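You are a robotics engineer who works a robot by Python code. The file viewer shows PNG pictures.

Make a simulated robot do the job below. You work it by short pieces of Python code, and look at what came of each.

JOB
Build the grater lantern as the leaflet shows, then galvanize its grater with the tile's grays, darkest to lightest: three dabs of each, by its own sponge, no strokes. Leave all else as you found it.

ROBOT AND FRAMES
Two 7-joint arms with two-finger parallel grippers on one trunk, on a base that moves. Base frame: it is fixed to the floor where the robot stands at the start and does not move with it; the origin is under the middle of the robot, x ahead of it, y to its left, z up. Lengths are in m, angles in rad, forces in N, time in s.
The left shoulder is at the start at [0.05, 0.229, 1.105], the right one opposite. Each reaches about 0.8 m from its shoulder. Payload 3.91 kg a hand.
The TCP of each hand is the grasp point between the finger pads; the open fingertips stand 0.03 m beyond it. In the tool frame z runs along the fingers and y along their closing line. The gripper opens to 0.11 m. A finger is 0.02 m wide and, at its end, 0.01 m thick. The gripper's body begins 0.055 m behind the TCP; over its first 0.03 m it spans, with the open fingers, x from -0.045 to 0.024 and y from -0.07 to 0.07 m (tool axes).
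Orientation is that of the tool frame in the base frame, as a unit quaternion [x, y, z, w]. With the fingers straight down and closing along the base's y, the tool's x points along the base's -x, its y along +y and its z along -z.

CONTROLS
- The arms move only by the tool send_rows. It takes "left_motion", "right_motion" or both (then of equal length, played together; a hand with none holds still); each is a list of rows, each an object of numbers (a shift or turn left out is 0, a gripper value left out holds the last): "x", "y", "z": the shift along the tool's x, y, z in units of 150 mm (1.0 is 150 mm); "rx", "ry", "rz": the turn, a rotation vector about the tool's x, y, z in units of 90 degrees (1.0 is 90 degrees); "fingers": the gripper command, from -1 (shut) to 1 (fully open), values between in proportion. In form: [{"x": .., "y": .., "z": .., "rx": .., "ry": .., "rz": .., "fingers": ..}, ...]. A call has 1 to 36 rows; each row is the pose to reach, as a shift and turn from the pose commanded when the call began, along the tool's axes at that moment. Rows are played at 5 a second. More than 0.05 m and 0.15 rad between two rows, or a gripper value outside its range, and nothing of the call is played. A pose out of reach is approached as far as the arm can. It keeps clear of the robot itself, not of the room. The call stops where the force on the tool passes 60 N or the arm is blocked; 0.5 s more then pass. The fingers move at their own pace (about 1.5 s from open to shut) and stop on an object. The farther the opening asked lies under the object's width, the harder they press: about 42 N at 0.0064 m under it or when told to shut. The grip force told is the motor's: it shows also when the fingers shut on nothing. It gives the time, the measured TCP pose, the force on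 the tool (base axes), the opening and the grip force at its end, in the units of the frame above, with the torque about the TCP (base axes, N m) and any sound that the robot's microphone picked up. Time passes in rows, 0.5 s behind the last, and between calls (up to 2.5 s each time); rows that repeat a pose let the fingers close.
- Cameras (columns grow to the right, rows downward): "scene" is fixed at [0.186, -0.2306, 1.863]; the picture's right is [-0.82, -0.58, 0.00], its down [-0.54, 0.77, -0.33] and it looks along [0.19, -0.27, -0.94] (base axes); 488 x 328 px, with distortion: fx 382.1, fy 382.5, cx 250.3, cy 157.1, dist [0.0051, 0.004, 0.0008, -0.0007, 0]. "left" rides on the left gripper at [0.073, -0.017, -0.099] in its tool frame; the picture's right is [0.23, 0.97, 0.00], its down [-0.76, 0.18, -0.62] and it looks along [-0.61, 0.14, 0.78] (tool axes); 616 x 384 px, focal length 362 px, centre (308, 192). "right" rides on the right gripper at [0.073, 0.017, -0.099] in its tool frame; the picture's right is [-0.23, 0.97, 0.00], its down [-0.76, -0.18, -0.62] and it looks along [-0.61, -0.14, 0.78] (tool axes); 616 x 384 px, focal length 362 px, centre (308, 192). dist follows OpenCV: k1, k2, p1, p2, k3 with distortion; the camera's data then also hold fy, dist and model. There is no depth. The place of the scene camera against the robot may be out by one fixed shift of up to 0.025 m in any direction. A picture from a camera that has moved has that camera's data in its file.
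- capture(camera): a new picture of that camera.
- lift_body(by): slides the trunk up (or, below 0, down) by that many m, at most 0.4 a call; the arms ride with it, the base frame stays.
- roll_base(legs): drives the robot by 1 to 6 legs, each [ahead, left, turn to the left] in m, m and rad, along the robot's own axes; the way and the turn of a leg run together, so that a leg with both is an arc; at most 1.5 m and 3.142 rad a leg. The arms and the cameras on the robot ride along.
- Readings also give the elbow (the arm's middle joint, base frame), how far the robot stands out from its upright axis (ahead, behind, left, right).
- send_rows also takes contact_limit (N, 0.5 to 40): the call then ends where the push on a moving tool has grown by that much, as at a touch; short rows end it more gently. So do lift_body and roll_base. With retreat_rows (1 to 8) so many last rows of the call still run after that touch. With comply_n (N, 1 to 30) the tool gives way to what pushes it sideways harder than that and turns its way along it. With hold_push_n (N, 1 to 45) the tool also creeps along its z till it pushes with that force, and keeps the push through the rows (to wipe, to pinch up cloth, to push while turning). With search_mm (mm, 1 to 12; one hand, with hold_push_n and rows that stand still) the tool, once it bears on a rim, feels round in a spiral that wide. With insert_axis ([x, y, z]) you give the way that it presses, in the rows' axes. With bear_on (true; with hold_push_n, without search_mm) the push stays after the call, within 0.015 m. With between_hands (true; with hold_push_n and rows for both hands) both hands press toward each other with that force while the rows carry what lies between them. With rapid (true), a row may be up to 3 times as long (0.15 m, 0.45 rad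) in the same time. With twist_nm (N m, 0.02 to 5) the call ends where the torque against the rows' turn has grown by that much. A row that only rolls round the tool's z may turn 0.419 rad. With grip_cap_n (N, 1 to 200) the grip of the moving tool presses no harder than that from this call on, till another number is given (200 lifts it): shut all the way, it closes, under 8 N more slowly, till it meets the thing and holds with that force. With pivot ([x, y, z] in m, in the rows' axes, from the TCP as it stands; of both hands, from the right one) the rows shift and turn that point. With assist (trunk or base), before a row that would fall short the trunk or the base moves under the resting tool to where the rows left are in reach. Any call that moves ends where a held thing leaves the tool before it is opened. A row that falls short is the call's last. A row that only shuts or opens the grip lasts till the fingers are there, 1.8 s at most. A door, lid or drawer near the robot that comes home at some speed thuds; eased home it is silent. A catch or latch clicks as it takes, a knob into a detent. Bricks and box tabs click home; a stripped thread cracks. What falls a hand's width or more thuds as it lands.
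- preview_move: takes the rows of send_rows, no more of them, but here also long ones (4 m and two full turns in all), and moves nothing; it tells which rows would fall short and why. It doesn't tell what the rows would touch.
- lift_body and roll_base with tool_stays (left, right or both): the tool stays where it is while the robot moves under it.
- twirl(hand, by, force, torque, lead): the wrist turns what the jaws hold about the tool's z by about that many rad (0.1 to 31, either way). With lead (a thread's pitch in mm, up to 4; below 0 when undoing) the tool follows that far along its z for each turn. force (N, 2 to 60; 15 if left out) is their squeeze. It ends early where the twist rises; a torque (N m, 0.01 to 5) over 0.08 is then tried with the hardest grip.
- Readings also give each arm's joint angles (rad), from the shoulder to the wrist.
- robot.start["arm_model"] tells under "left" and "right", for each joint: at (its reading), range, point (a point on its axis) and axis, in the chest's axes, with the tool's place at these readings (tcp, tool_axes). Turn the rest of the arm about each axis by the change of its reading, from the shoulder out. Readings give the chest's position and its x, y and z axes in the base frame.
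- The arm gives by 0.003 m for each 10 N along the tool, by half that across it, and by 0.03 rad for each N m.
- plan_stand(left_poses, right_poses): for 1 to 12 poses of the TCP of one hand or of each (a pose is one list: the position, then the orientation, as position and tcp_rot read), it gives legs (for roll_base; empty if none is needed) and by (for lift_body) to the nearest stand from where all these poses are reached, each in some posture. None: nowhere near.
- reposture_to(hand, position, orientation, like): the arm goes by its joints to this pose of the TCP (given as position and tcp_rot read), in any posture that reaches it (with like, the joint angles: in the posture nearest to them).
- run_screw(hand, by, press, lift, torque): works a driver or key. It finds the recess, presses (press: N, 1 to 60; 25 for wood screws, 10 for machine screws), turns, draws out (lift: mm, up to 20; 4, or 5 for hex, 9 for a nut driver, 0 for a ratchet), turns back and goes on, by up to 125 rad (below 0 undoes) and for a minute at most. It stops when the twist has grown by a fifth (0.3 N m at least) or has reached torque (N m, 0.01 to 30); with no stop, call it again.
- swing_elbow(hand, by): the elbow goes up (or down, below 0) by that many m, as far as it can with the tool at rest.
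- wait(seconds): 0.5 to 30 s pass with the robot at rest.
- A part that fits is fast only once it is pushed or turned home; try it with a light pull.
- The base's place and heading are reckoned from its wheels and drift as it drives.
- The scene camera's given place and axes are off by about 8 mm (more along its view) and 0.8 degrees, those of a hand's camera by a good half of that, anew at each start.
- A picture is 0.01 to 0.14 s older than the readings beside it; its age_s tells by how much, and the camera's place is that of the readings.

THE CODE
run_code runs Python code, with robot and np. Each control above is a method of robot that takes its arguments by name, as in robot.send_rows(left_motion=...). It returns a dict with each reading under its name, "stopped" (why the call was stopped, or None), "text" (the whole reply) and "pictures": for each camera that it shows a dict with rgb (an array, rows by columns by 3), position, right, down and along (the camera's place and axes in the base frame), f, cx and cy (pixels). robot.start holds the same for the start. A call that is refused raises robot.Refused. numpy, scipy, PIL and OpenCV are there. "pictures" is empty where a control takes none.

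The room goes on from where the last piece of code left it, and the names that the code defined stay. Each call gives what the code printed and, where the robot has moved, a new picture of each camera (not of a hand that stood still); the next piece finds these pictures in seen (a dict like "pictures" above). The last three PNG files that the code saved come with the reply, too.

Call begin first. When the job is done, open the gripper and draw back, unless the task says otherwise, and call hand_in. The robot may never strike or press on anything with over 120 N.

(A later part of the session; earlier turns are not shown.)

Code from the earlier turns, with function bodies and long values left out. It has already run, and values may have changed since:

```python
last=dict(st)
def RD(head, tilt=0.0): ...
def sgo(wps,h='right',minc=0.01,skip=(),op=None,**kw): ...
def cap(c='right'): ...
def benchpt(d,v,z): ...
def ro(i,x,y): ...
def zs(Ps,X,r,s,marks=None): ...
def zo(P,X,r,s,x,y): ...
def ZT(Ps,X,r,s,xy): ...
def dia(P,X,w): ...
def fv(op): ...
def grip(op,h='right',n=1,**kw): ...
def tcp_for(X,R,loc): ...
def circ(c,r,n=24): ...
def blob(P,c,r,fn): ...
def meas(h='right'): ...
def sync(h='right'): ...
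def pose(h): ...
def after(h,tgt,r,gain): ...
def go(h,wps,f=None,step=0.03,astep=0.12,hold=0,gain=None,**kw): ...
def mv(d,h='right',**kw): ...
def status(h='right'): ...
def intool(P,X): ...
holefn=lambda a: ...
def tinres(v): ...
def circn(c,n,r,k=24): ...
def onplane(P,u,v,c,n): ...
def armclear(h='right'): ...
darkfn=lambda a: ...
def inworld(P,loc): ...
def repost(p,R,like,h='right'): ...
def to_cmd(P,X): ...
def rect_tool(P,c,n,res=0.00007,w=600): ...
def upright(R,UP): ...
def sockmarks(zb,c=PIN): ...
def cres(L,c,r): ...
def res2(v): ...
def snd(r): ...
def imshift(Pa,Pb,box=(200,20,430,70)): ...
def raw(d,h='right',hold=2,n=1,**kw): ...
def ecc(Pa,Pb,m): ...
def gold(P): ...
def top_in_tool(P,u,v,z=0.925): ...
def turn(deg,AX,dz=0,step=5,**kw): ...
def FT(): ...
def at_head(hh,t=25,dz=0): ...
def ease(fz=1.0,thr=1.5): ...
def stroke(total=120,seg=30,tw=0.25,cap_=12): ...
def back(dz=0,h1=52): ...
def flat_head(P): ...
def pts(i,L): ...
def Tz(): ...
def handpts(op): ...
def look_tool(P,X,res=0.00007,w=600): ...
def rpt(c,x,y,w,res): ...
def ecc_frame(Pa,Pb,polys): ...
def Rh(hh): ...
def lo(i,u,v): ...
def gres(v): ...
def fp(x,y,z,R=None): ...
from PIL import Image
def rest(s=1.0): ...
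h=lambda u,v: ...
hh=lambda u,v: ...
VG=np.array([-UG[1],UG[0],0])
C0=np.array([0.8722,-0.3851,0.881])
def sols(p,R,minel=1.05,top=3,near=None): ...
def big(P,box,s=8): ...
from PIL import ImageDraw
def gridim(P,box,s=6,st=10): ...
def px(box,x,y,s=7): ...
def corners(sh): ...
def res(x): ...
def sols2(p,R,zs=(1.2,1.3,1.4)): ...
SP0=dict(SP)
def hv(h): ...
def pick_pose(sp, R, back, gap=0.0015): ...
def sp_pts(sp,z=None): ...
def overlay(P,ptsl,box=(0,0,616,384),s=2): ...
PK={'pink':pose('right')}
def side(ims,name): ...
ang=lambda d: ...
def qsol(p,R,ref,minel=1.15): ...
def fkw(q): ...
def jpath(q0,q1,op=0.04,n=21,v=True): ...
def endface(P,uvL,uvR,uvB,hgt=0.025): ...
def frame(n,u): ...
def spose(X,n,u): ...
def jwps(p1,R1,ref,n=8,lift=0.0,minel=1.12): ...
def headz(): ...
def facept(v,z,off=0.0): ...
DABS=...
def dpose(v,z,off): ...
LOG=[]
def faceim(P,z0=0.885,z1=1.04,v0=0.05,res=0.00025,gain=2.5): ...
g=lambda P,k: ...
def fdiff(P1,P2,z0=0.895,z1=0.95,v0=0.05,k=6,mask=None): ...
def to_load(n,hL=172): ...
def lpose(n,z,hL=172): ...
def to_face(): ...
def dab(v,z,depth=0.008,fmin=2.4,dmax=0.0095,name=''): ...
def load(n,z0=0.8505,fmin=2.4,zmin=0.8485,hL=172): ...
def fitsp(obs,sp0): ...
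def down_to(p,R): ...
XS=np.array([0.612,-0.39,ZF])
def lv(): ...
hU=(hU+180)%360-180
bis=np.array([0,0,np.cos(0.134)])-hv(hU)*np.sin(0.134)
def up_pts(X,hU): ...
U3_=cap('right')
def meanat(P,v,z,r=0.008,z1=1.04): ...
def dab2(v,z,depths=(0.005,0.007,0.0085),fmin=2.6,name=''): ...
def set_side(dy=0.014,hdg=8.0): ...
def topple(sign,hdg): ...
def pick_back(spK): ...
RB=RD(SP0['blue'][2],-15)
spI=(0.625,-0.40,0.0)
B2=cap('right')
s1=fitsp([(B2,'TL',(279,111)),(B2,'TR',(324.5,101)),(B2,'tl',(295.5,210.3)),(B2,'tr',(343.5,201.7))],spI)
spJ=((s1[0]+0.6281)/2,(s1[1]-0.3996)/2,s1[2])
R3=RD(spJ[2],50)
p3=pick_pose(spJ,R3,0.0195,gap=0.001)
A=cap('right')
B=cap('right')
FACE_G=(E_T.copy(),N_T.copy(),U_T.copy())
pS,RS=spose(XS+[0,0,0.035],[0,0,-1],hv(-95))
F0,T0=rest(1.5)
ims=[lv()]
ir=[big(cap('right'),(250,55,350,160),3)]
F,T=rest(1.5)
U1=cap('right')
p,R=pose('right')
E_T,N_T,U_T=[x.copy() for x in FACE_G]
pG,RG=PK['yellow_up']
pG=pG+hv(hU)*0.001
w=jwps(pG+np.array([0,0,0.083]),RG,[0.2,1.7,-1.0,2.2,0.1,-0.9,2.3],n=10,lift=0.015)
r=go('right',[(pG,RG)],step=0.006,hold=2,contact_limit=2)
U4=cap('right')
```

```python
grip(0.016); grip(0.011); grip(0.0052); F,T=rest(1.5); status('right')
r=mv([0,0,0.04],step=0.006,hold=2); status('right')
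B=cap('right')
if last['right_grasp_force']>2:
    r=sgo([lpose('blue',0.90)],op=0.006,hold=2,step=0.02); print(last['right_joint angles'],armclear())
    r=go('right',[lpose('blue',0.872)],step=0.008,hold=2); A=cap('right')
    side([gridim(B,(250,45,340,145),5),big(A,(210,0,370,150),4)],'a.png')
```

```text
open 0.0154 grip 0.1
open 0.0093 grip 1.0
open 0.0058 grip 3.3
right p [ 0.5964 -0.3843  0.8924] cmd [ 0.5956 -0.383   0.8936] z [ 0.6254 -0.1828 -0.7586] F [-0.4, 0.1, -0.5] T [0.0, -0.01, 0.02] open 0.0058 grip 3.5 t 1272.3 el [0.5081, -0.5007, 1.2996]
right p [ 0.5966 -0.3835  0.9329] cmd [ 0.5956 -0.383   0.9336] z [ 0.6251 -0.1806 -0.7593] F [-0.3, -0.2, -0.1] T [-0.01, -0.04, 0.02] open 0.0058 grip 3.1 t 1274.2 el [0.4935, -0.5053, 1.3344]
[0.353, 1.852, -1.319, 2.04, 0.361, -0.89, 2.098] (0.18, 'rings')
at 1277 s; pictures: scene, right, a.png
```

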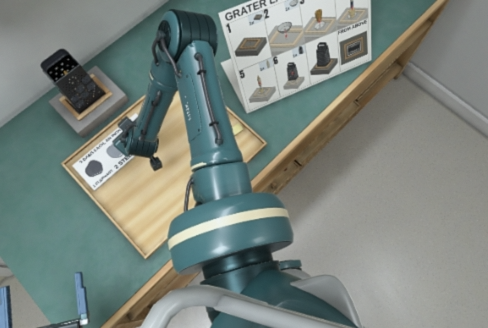

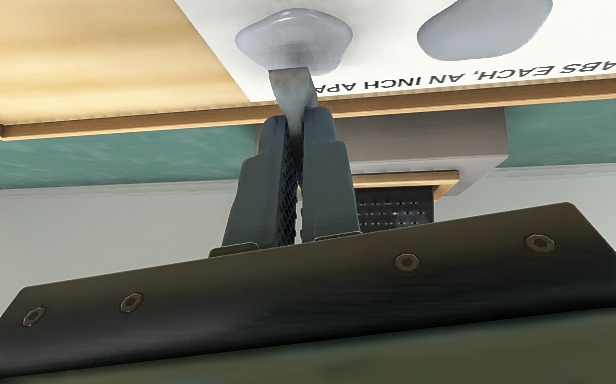

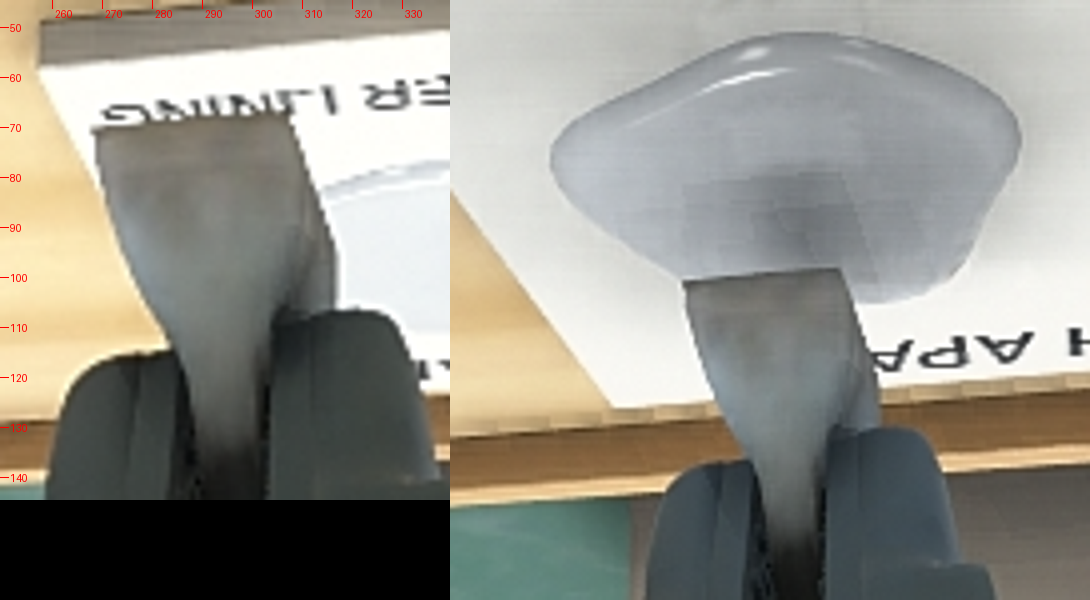

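```python
Lp=load('blue',z0=0.851); B=cap('right')
to_face()
r=sgo([dpose(*DABS['blue'][0],0.02)],op=0.006,hold=2,step=0.015); F1=cap('right'); print(last['right_joint angles'],armclear())
side([big(P_,(230,30,350,140),3) for P_ in (A,Lp,B,F1)],'a.png')
```

```text
load z 0.851 None [0.02 0.19 2.23]
  load z 0.85 None [0.22 0.11 2.66]
q1 [-0.23  1.99 -0.87  2.02  0.02 -0.76 -0.56] [ 0.52 -0.45  1.38] 0.49 min head z 0.913
[-0.525, 2.114, -0.731, 2.016, -0.07, -0.763, -0.281] (0.176, 'shelf')
[-0.513, 2.155, -0.719, 1.813, -0.031, -0.531, -0.288] (0.149, 'grater')
at 1293 s; pictures: scene, right, a.png
```

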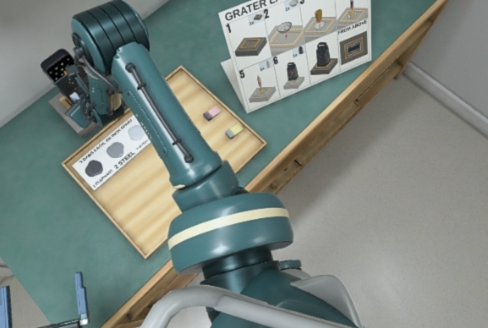

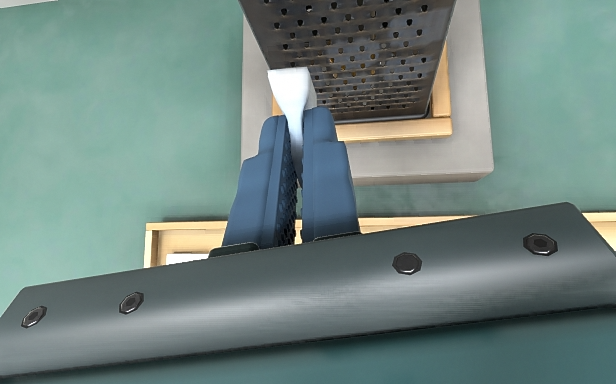

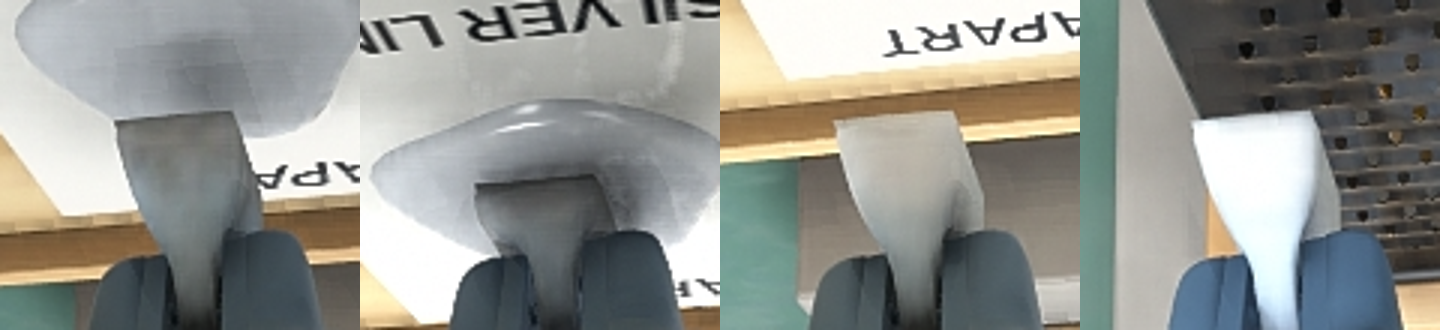

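```python
Ps=dab2(*DABS['blue'][0],depths=(0.0075,0.0085,0.0093),fmin=2.1,name='blue'); F2=cap('right')
side([faceim(P_,z1=1.02,gain=2) for P_ in (F1,F2)]+[big(Ps[-1],(220,10,360,150),3)],'b.png')
```

```text
depth 0.0075 f 2.36 [-2.33  0.4   0.09] None 2.6
blue dab at v,z 0.0258 0.9787
at 1302 s; pictures: scene, b.png
```

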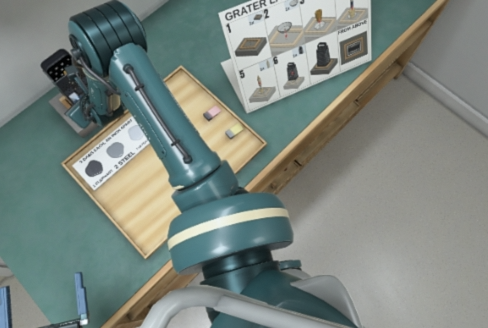

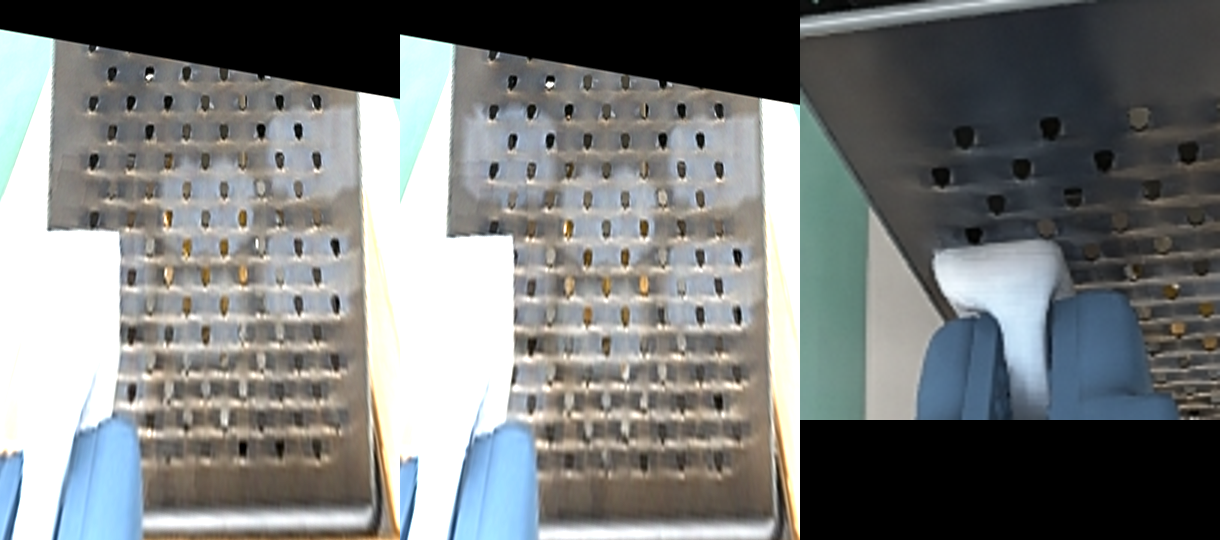

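```python
to_load('blue'); Lp=load('blue',z0=0.85); to_face()
r=sgo([dpose(*DABS['blue'][1],0.02)],op=0.006,hold=2,step=0.015); F3=cap('right'); print(last['right_joint angles'],armclear())
Ps=dab2(*DABS['blue'][1],depths=(0.0075,0.0085,0.0093),fmin=2.1,name='blue'); F4=cap('right')
side([faceim(P_,z1=1.04,gain=2) for P_ in (F3,F4)]+[big(Ps[-1],(220,10,360,150),3)],'b.png')
```

```text
q1 [ 0.06  1.87 -1.1   2.03  0.34 -0.87  2.22] [ 0.51 -0.48  1.35] 0.48 min head z 0.898
[0.361, 1.84, -1.326, 2.03, 0.363, -0.892, 2.096] (0.179, 'rings')
  load z 0.85 None [-0.26 -0.08  2.51]
q1 [-0.09  1.94 -0.95  2.02  0.05 -0.77 -0.67] [ 0.51 -0.47  1.37] 0.49 min head z 0.913
[-0.579, 2.142, -0.709, 2.018, -0.075, -0.77, -0.229] (0.175, 'shelf')
[-0.429, 2.192, -0.848, 1.833, -0.159, -0.494, -0.159] (0.146, 'shelf')
  depth 0.0075 f 2.45 [-2.46  0.02  0.4 ] None 2.6
blue dab at v,z -0.0024 0.994
at 1334 s; pictures: scene, right, b.png
```

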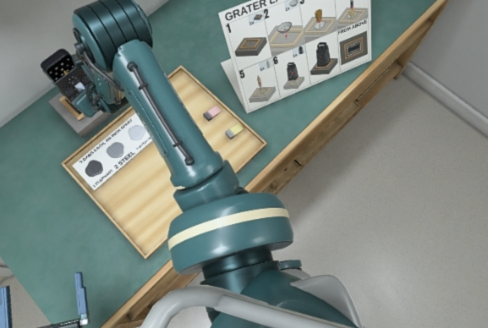

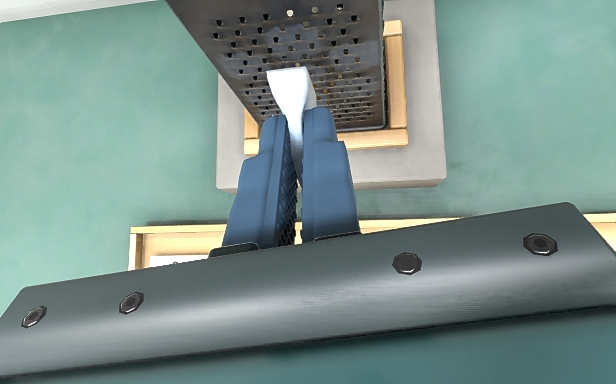

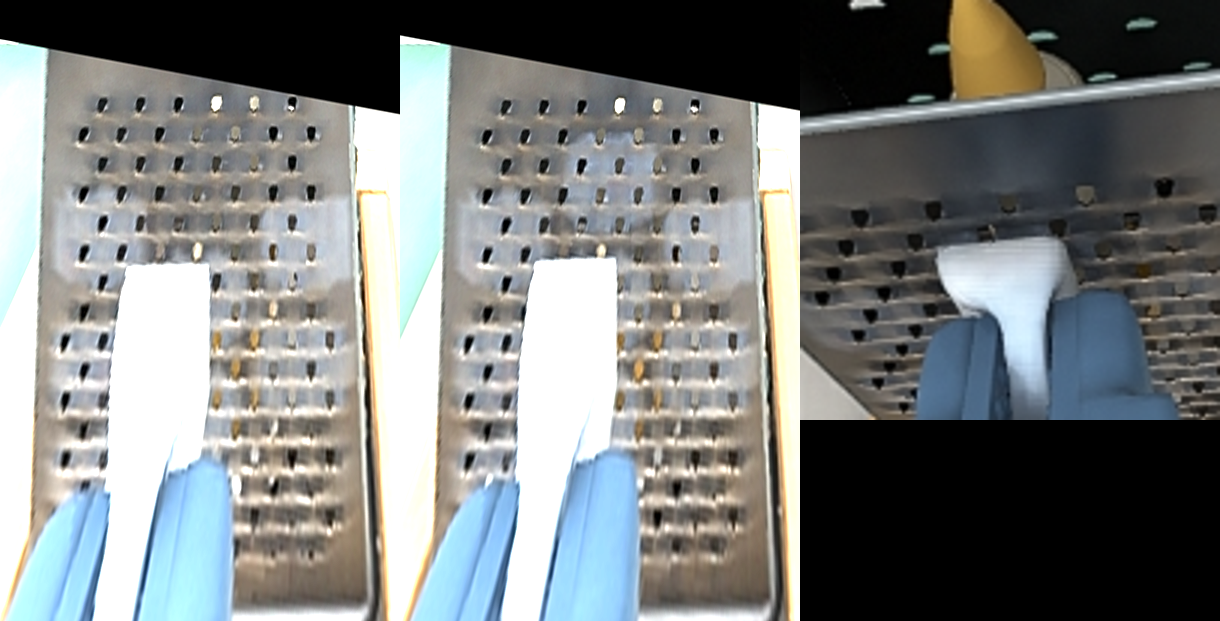

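```python
DABS['blue'][2]=(0.0248,1.0105)
to_load('blue'); Lp=load('blue',z0=0.85); to_face()
r=sgo([dpose(*DABS['blue'][2],0.02)],op=0.006,hold=2,step=0.015); F5=cap('right'); print(last['right_joint angles'],armclear())
Ps=dab2(*DABS['blue'][2],depths=(0.0075,0.0085,0.0093),fmin=2.1,name='blue'); F6=cap('right')
pv=np.array([0.735,-0.42,0.985]); Rv=RD(-8,84)
r=sgo([dpose(0.0,1.0,0.06),(pv,Rv)],op=0.006,hold=2); F7=cap('right')
side([faceim(P_,z1=1.04,gain=2) for P_ in (F5,F6,F7)],'b.png')
for l in LOG[1:]: print(l[0],round(l[4],2),((l[5]-C0)@VG).round(4),l[5][2].round(4))
```

```text
q1 [ 0.08  1.88 -1.11  2.04  0.34 -0.87  2.21] [ 0.51 -0.48  1.35] 0.47 min head z 0.898
[0.321, 1.841, -1.3, 2.035, 0.353, -0.899, 2.119] (0.178, 'rings')
  load z 0.85 None [0.06 0.39 2.26]
  load z 0.849 None [-0.22 -0.06  2.73]
q1 [-0.09  1.94 -0.95  2.01  0.05 -0.77 -0.67] [ 0.51 -0.47  1.37] 0.5 min head z 0.913
[-0.623, 2.175, -0.7, 2.023, -0.098, -0.78, -0.173] (0.175, 'shelf')
[-0.497, 2.279, -0.784, 1.855, -0.098, -0.485, -0.134] (0.142, 'shelf')
  depth 0.0075 f 2.05 [-2.08 -0.19  0.34] None 2.2
  depth 0.0085 f 2.3 [-2.35 -0.22  0.11] None 3.1
blue dab at v,z 0.0252 1.0101
pink 2.51 0.026 0.9181
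pink 3.11 0.0 0.9311
pink 2.51 0.0273 0.9475
yellow 1.76 -0.0273 0.9489
yellow 2.62 0.0008 0.9635
yellow 2.55 -0.0263 0.979
blue 2.36 0.0258 0.9787
blue 2.45 -0.0024 0.994
blue 2.3 0.0252 1.0101
at 1372 s; pictures: scene, right, b.png
```

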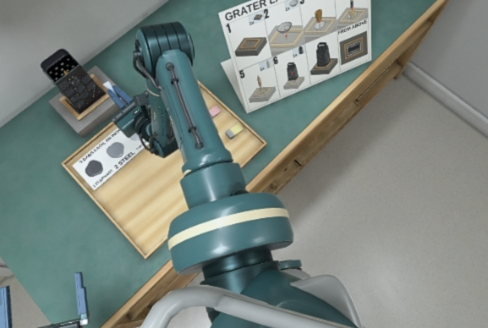

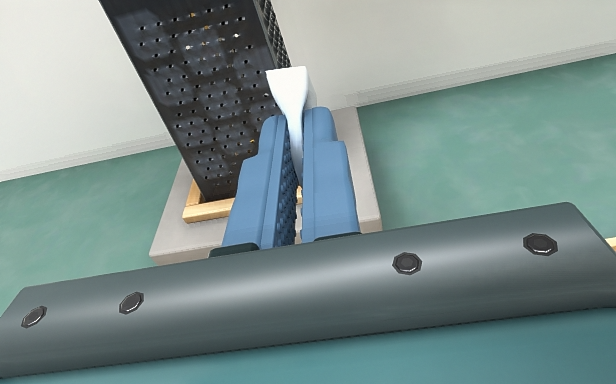

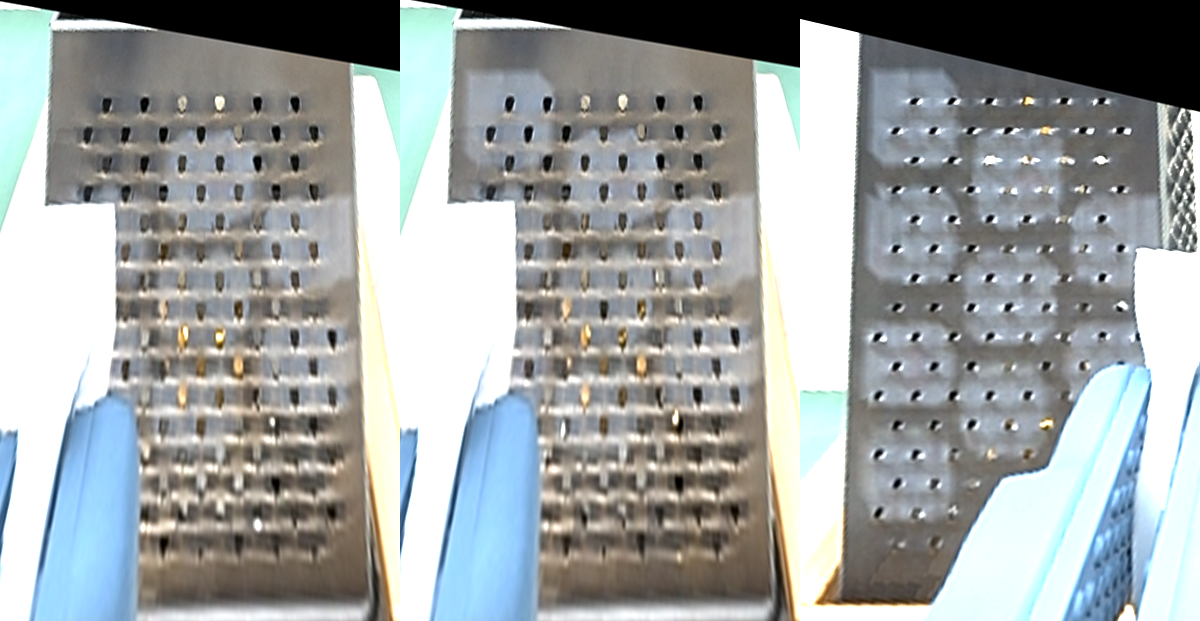

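```python
set_side()
```

```text
0.003 None [-0.14  0.1   0.22] [0.5809, -0.3839, 0.8795]
0.0015 None [-0.17  0.18 -0.03] [0.5805, -0.3852, 0.8784]
0.0003 None [-0.13  0.16  0.36] [0.5809, -0.3842, 0.8781]
open 0.0114 grip 0.5
open 0.02 grip 0.0
open 0.0599 grip 0.0
at 1385 s; pictures: scene, right, a.png
```

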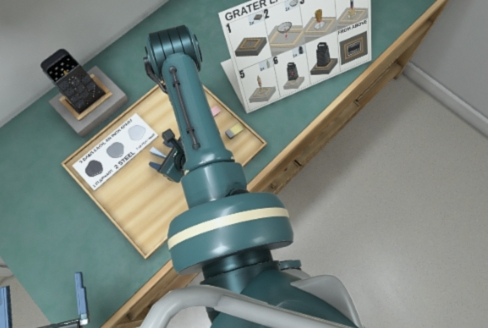

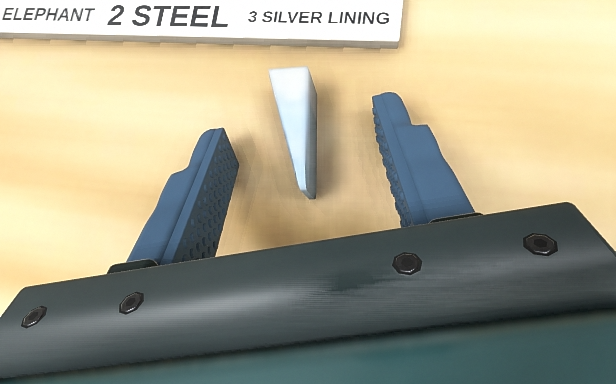

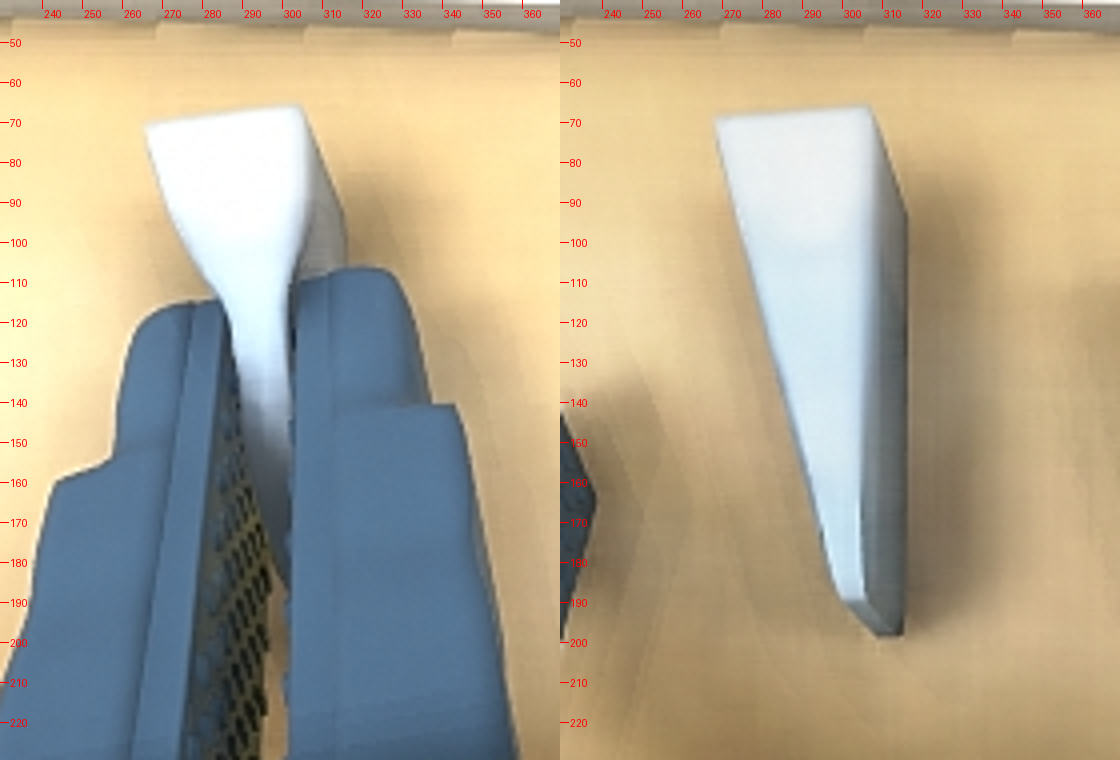

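```python
Cc=topple(-1,8.0)
```

```text
None
at 1391 s; pictures: scene, right, a.png, b.png
```

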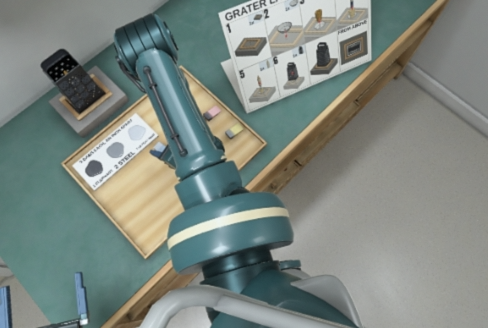

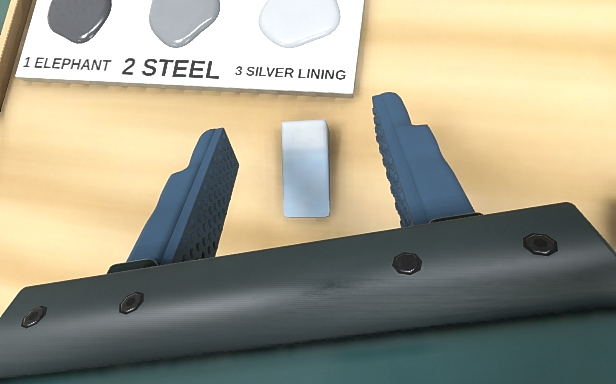

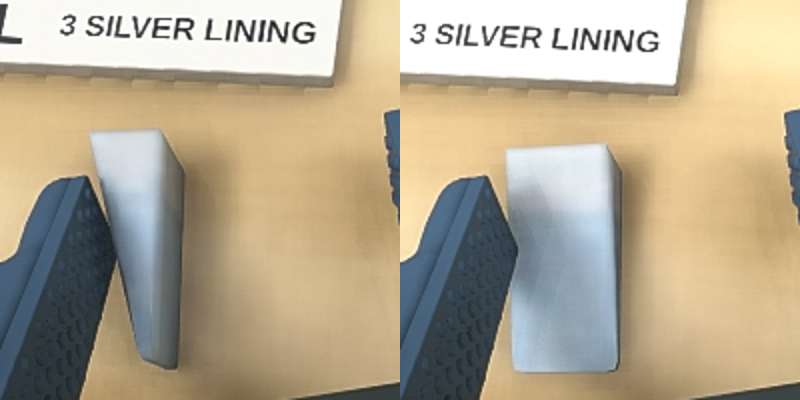

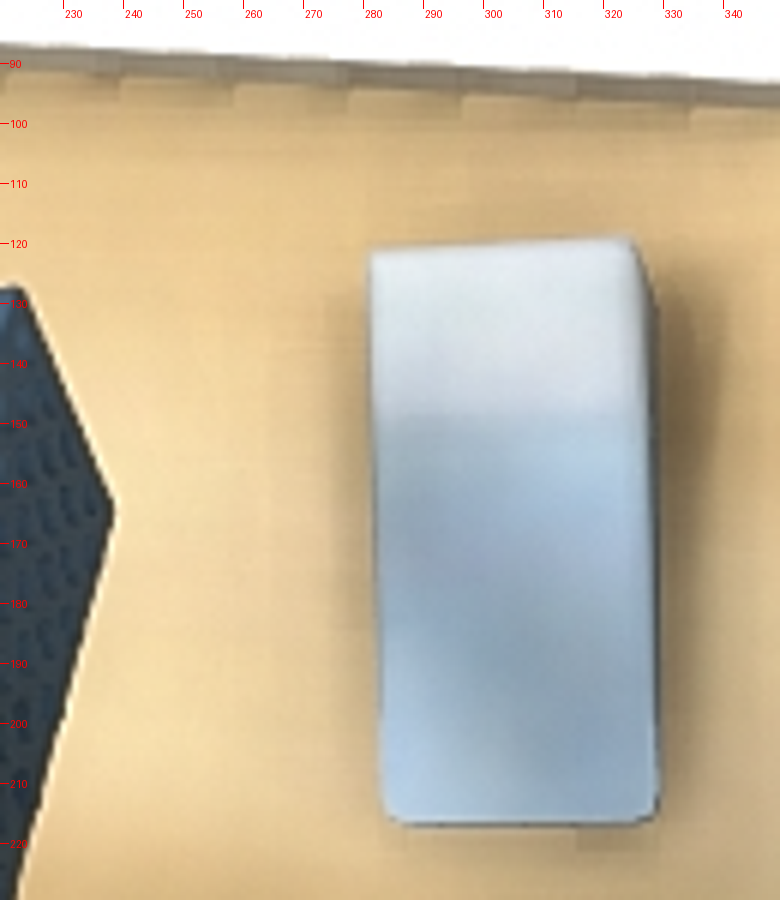

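```python
spK=fitsp([(Cc,'TL',(281,121.3)),(Cc,'TR',(325,118.6)),(Cc,'tl',(283,217.3)),(Cc,'tr',(329.5,216.5))],(0.62,-0.40,0))
RK=RD(spK[2],-15); pK=pick_pose(spK,RK,0.0265,gap=0.0018)
grip(0.044)
r=sgo([(np.array([0.60,spK[1],0.95]),RD(spK[2],45))],op=0.044)
w=jwps(pK+np.array([0,0,0.04]),RK,[-0.9,2.3,-0.7,1.7,-0.2,0.65,0.0],n=10)
r=sgo(w,op=0.044,hold=2); print(last['right_joint angles'],armclear())
r=down_to(pK,RK)
ims=[big(cap('right'),(230,20,370,190),3)]
if r['stopped']: mv([0,0,0.001],hold=1)
if pose('right')[0][2]<pK[2]+0.002:
    grip(0.026); grip(0.018); rest(1.5); status('right')
    r=mv([0,0,0.022],step=0.005,hold=2); status('right'); ims.append(big(cap('right'),(230,20,370,190),3))
    pO=pick_pose(SP0['blue'],RB,0.026,gap=0.002)+np.cross([0,0,1],hv(SP0['blue'][2]))*0.0012
    if last['right_grasp_force']>0.5:
        r=sgo([(np.array([0.63,-0.53,0.915]),RD(8,-15)),(pO+np.array([0,0,0.025]),RB)],op=0.02,hold=2,astep=0.09); status('right'); print(last['right_joint angles'],armclear())
        ims.append(big(cap('right'),(230,20,400,190),3))
side(ims,'a.png')
```

```text
fit [ 0.6265 -0.3974 -0.6056] rms 0.64
open 0.0436 grip 0.1
q1 [-0.72  2.15 -0.75  1.68 -0.14  0.57 -0.11] [ 0.55 -0.37  1.38] 0.41 min head z 0.873
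[-0.642, 2.108, -0.75, 1.682, -0.293, 0.592, 0.005] (0.125, 'grater')
None
right p [ 0.6085 -0.3973  0.8808] cmd [ 0.6077 -0.3972  0.8806] z [-0.2592  0.0032 -0.9658] F [0.7, 0.0, 0.2] T [-0.02, 0.0, -0.01] open 0.0436 grip 0.1 t 1399.4 el [0.5508, -0.3992, 1.348]
open 0.0257 grip 0.1
open 0.0177 grip 1.3
right p [ 0.6086 -0.3971  0.8806] cmd [ 0.6077 -0.3972  0.8806] z [-0.2592  0.0032 -0.9658] F [0.5, 0.5, 0.3] T [0.02, 0.01, -0.01] open 0.0186 grip 0.9 t 1403.7 el [0.5508, -0.3992, 1.348]
right p [ 0.6072 -0.3979  0.9025] cmd [ 0.6077 -0.3972  0.9026] z [-0.2597  0.0027 -0.9657] F [0.2, 0.0, -0.4] T [-0.01, -0.02, -0.01] open 0.0179 grip 1.4 t 1405.2 el [0.5454, -0.393, 1.366]
right p [ 0.6408 -0.5821  0.9036] cmd [ 0.64   -0.5813  0.9051] z [-0.2553 -0.0534 -0.9654] F [-0.1, 0.4, 0.7] T [-0.03, -0.02, 0.02] open 0.0179 grip 0.5 t 1407.2 el [0.5255, -0.4671, 1.3166]
[-0.405, 1.794, -1.141, 1.141, -0.269, 0.843, -0.571] (0.099, 'leaf7')
at 1407 s; pictures: scene, right, a.png
```

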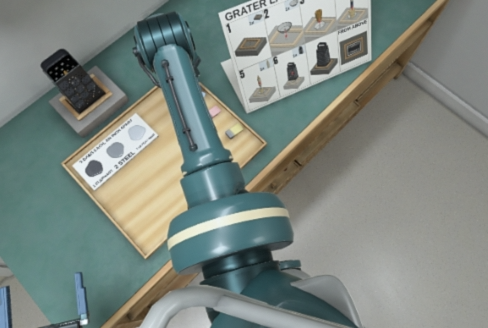

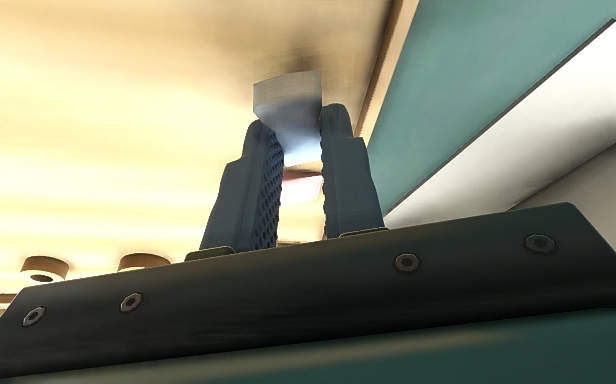

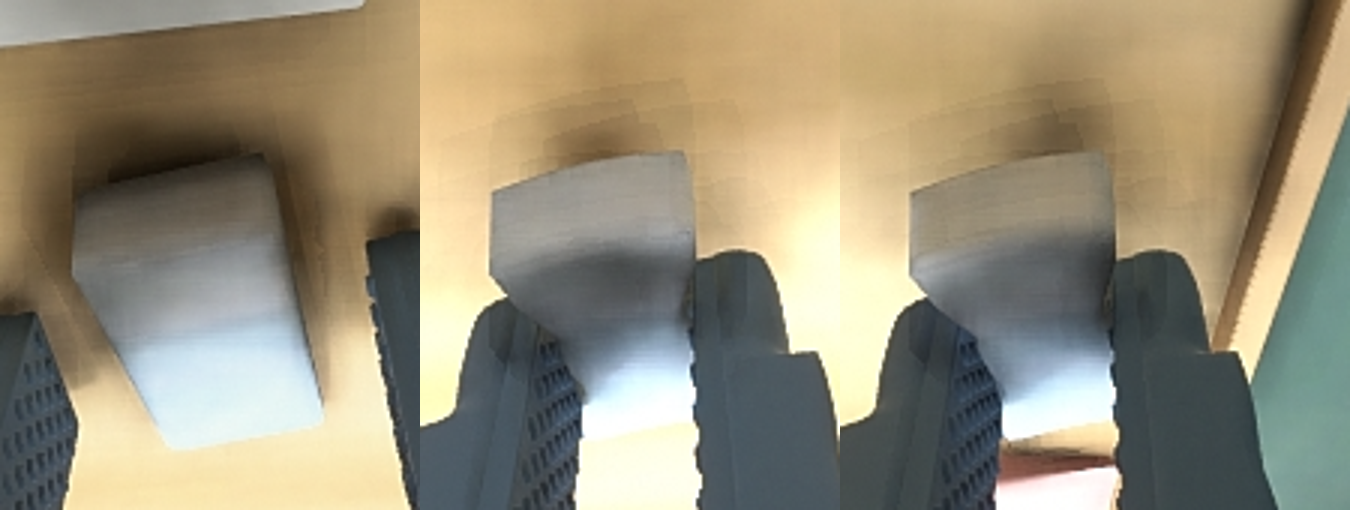

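```python
r=go('right',[(pO+np.array([0,0,0.012]),RB)],step=0.005,hold=1,contact_limit=2.5)
r=go('right',[(pO,RB)],step=0.002,hold=2,contact_limit=2); print(r['stopped']); status('right')
grip(0.025); grip(0.034); rest(0.8); A=cap('right')
r=mv([0,0,0.03],step=0.004,hold=2,contact_limit=3); print(r['stopped']); status('right')
B3=cap('right'); side([big(A,(230,20,400,190),3),overlay(B3,[sp_pts(SP0['blue'])],(200,0,440,180),3)],'a.png')
```

```text
None
right p [ 0.6388 -0.5806  0.8824] cmd [ 0.6397 -0.5809  0.8808] z [-0.2502 -0.0482 -0.967 ] F [0.9, 1.0, 0.1] T [0.0, 0.01, 0.0] open 0.0179 grip 0.2 t 1410.2 el [0.5249, -0.4764, 1.301]
open 0.0252 grip 0.0
open 0.0341 grip 0.1
None
right p [ 0.6413 -0.5801  0.9121] cmd [ 0.6397 -0.5809  0.9108] z [-0.2511 -0.048  -0.9668] F [-0.6, -0.2, 0.5] T [0.03, 0.0, -0.01] open 0.0341 grip 0.0 t 1414.4 el [0.527, -0.4651, 1.3315]
at 1414 s; pictures: scene, right, a.png
```

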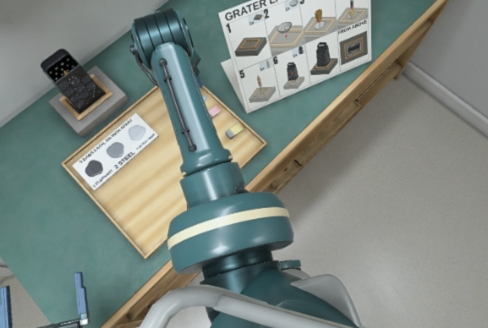

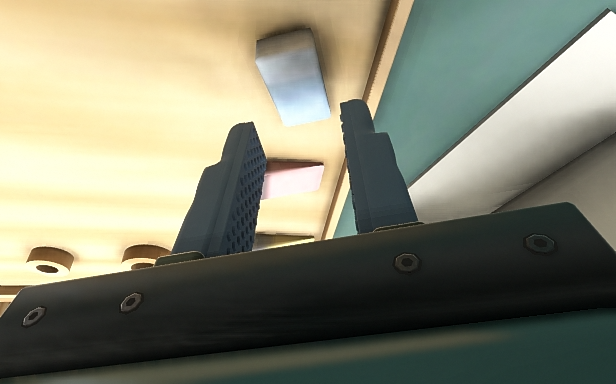

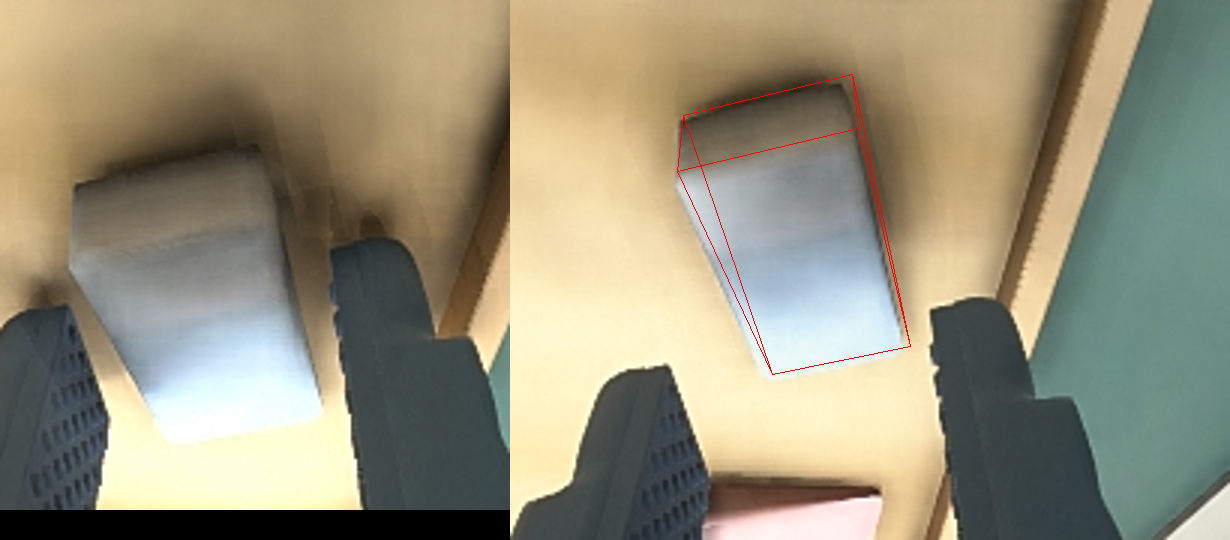

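```python
r=sgo([(np.array([0.63,-0.52,0.95]),RD(8,-15)),(np.array([0.62,-0.42,0.97]),RD(0,-12))],op=0.035,hold=0)
grip(0.11)
w=jwps(np.array([0.61,-0.42,0.99]),RD(-10,28),[-0.5,2.2,-1.0,2.1,-0.2,-0.6,-0.2],n=8)
r=sgo(w,hold=2); print(last['right_joint angles'],armclear())
Z1=cap('right'); Image.fromarray(Z1['rgb']).resize((1232,768),Image.LANCZOS).save('a.png')
r=sgo([(np.array([0.68,-0.38,0.99]),RD(-8,55)),(np.array([0.735,-0.366,0.985]),RD(-8,92))],hold=2); print(last['right_joint angles'],armclear())
Z2=cap('right'); Image.fromarray(Z2['rgb']).resize((1232,768),Image.LANCZOS).save('b.png')
fi=faceim(Z2,z1=1.04,gain=2.2); d=ImageDraw.Draw(fi)
for l,c in zip(LOG[1:],['red']*3+['yellow']*3+['cyan']*3):
    x=(0.05-(l[5]-C0)@VG)/0.00025; y=(1.04-l[5][2])/0.00025; d.ellipse([x-4,y-4,x+4,y+4],outline=c)
fi.resize((600,930),Image.LANCZOS).save('c.png')
```

```text
open 0.1096 grip 0.0
q1 [-0.33  2.32 -1.15  2.25 -0.23 -0.47  0.02] [ 0.5  -0.39  1.46] 0.25 min head z 0.926
[-0.239, 2.302, -1.178, 2.26, -0.131, -0.457, -0.112] (0.214, 'shelf')
[-0.398, 1.506, -0.682, 1.819, -0.529, -1.611, -0.574] (0.073, 'rings')
at 1422 s; pictures: scene, right, a.png, b.png, c.png
```

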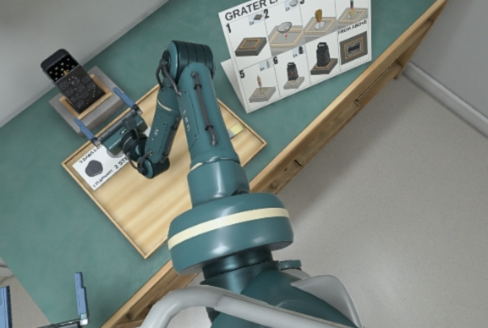

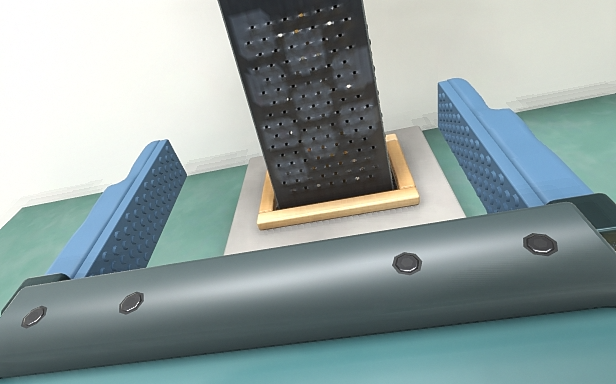

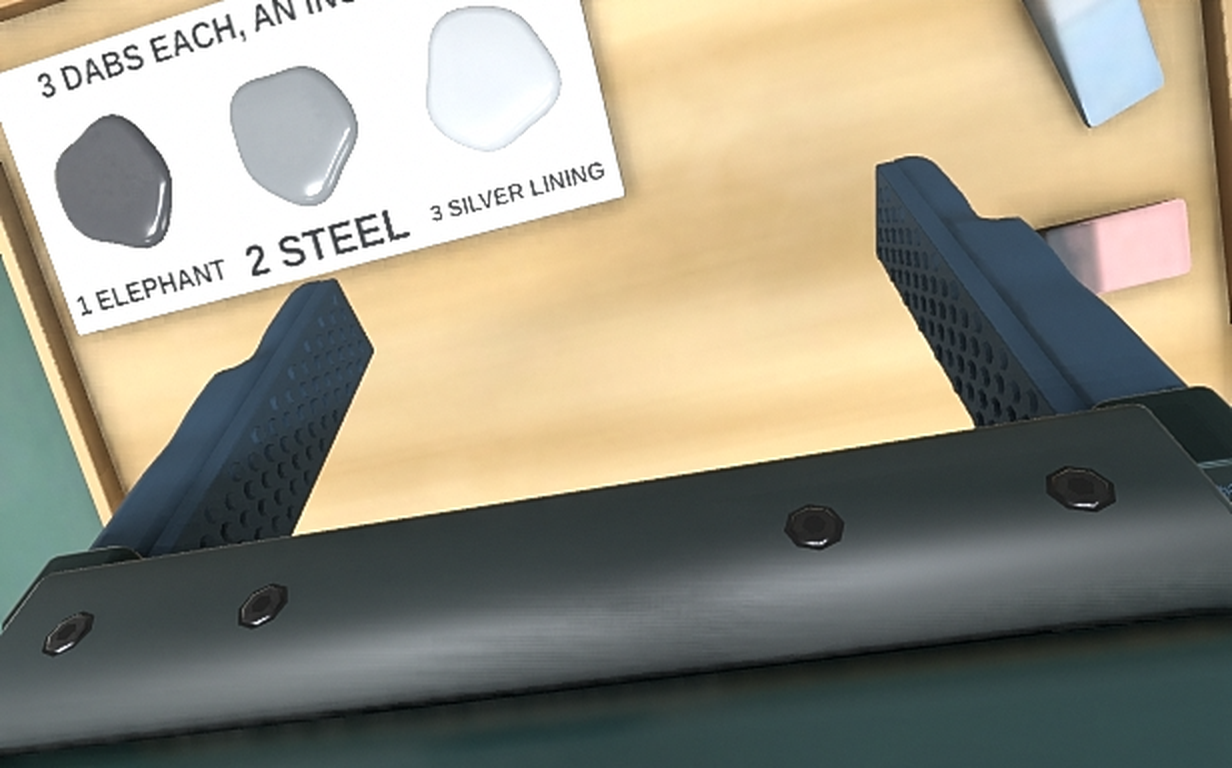

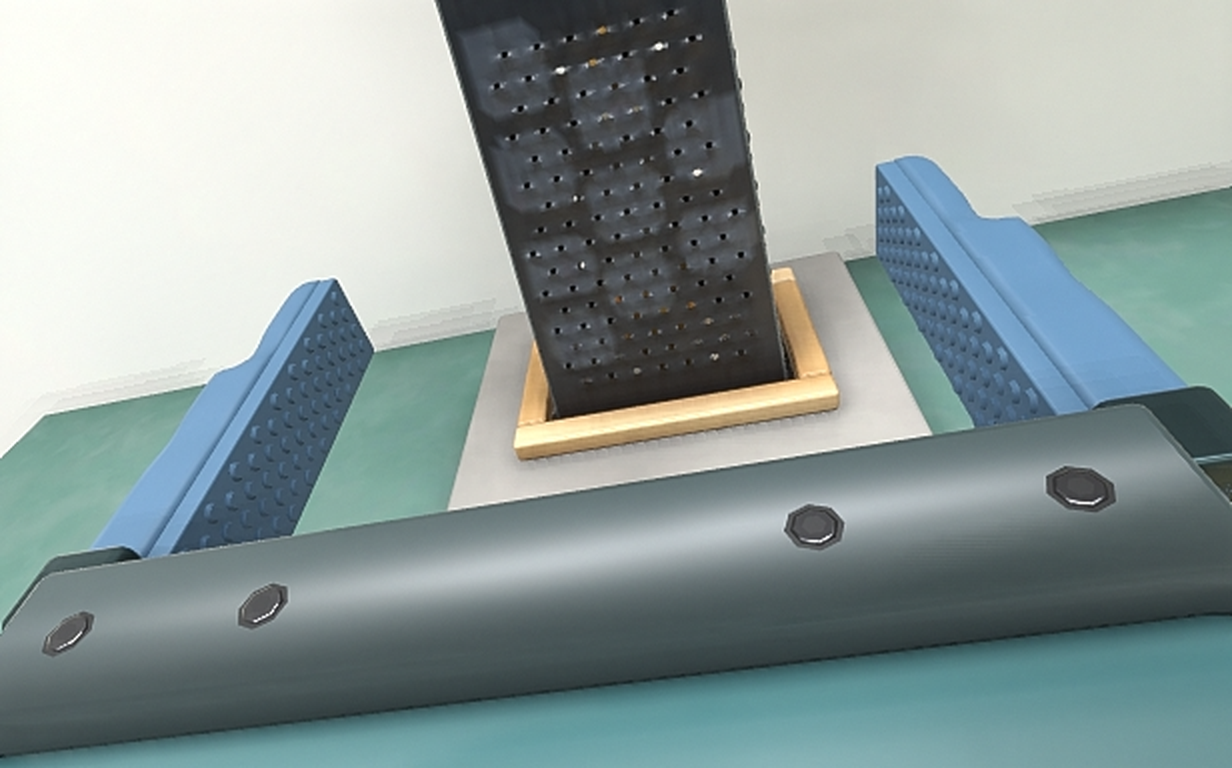

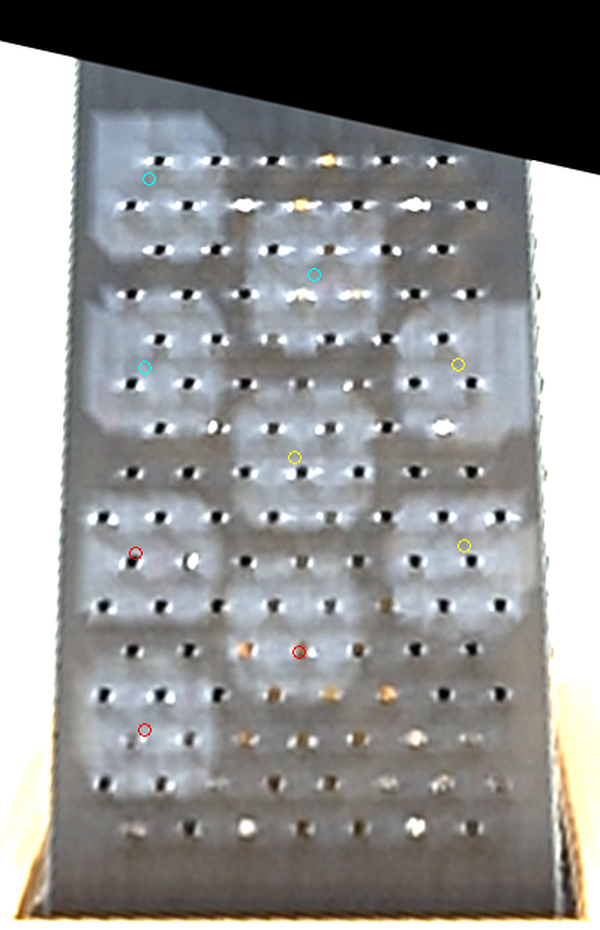

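```python
r=sgo([(np.array([0.68,-0.36,1.01]),RD(-8,70)),(np.array([0.60,-0.40,1.02]),RD(-20,35))],hold=3); status('right'); status('left'); print(last['right_joint angles'],armclear())
rest(3)
Ps=cap('scene'); Pl=cap('left')
big(Ps,(205,0,385,120),6).save('a.png')
big(Pl,(235,45,395,225),5).save('b.png')
print(last['text'][-400:])
```

```text
right p [ 0.6003 -0.399   1.0204] cmd [ 0.6001 -0.3997  1.0201] z [ 0.5398 -0.1993 -0.8179] F [0.1, 0.5, 0.3] T [0.0, 0.02, -0.01] open 0.1096 grip 0.0 t 1424.8 el [0.4844, -0.3942, 1.4741]
left p [ 0.4821 -0.0144  1.1053] cmd [ 0.4804 -0.0147  1.1039] z [ 0.7144 -0.6725  0.1931] F [-0.2, -0.1, 0.5] T [0.04, -0.02, 0.01] open 0.11 grip 0.0 t 1424.8 el [0.0471, 0.1392, 1.0452]
[-0.243, 2.37, -1.054, 2.405, 0.211, -0.688, -0.195] (0.234, 'shelf')

right_joint angles: [-0.243, 2.37, -1.054, 2.405, 0.211, -0.688, -0.195]
right_elbow: [0.4844, -0.3942, 1.4741]
trunk travel left (down, up): [-0.492, 0.011]
robot x, y, heading: [0.0548, -0.1967, 0.905]
stands out: [0.484, 0.295, 0.295, 0.595]
chest position: [0.0551, -0.199, 1.2719]
chest axes: [[0.6181, 0.7861, 0.0], [-0.7861, 0.6181, 0.0], [0.0, 0.0, 1.0]]
stops so far: 1, the hardest at 72 N
at 1428 s; pictures: scene, right, a.png, b.png
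```

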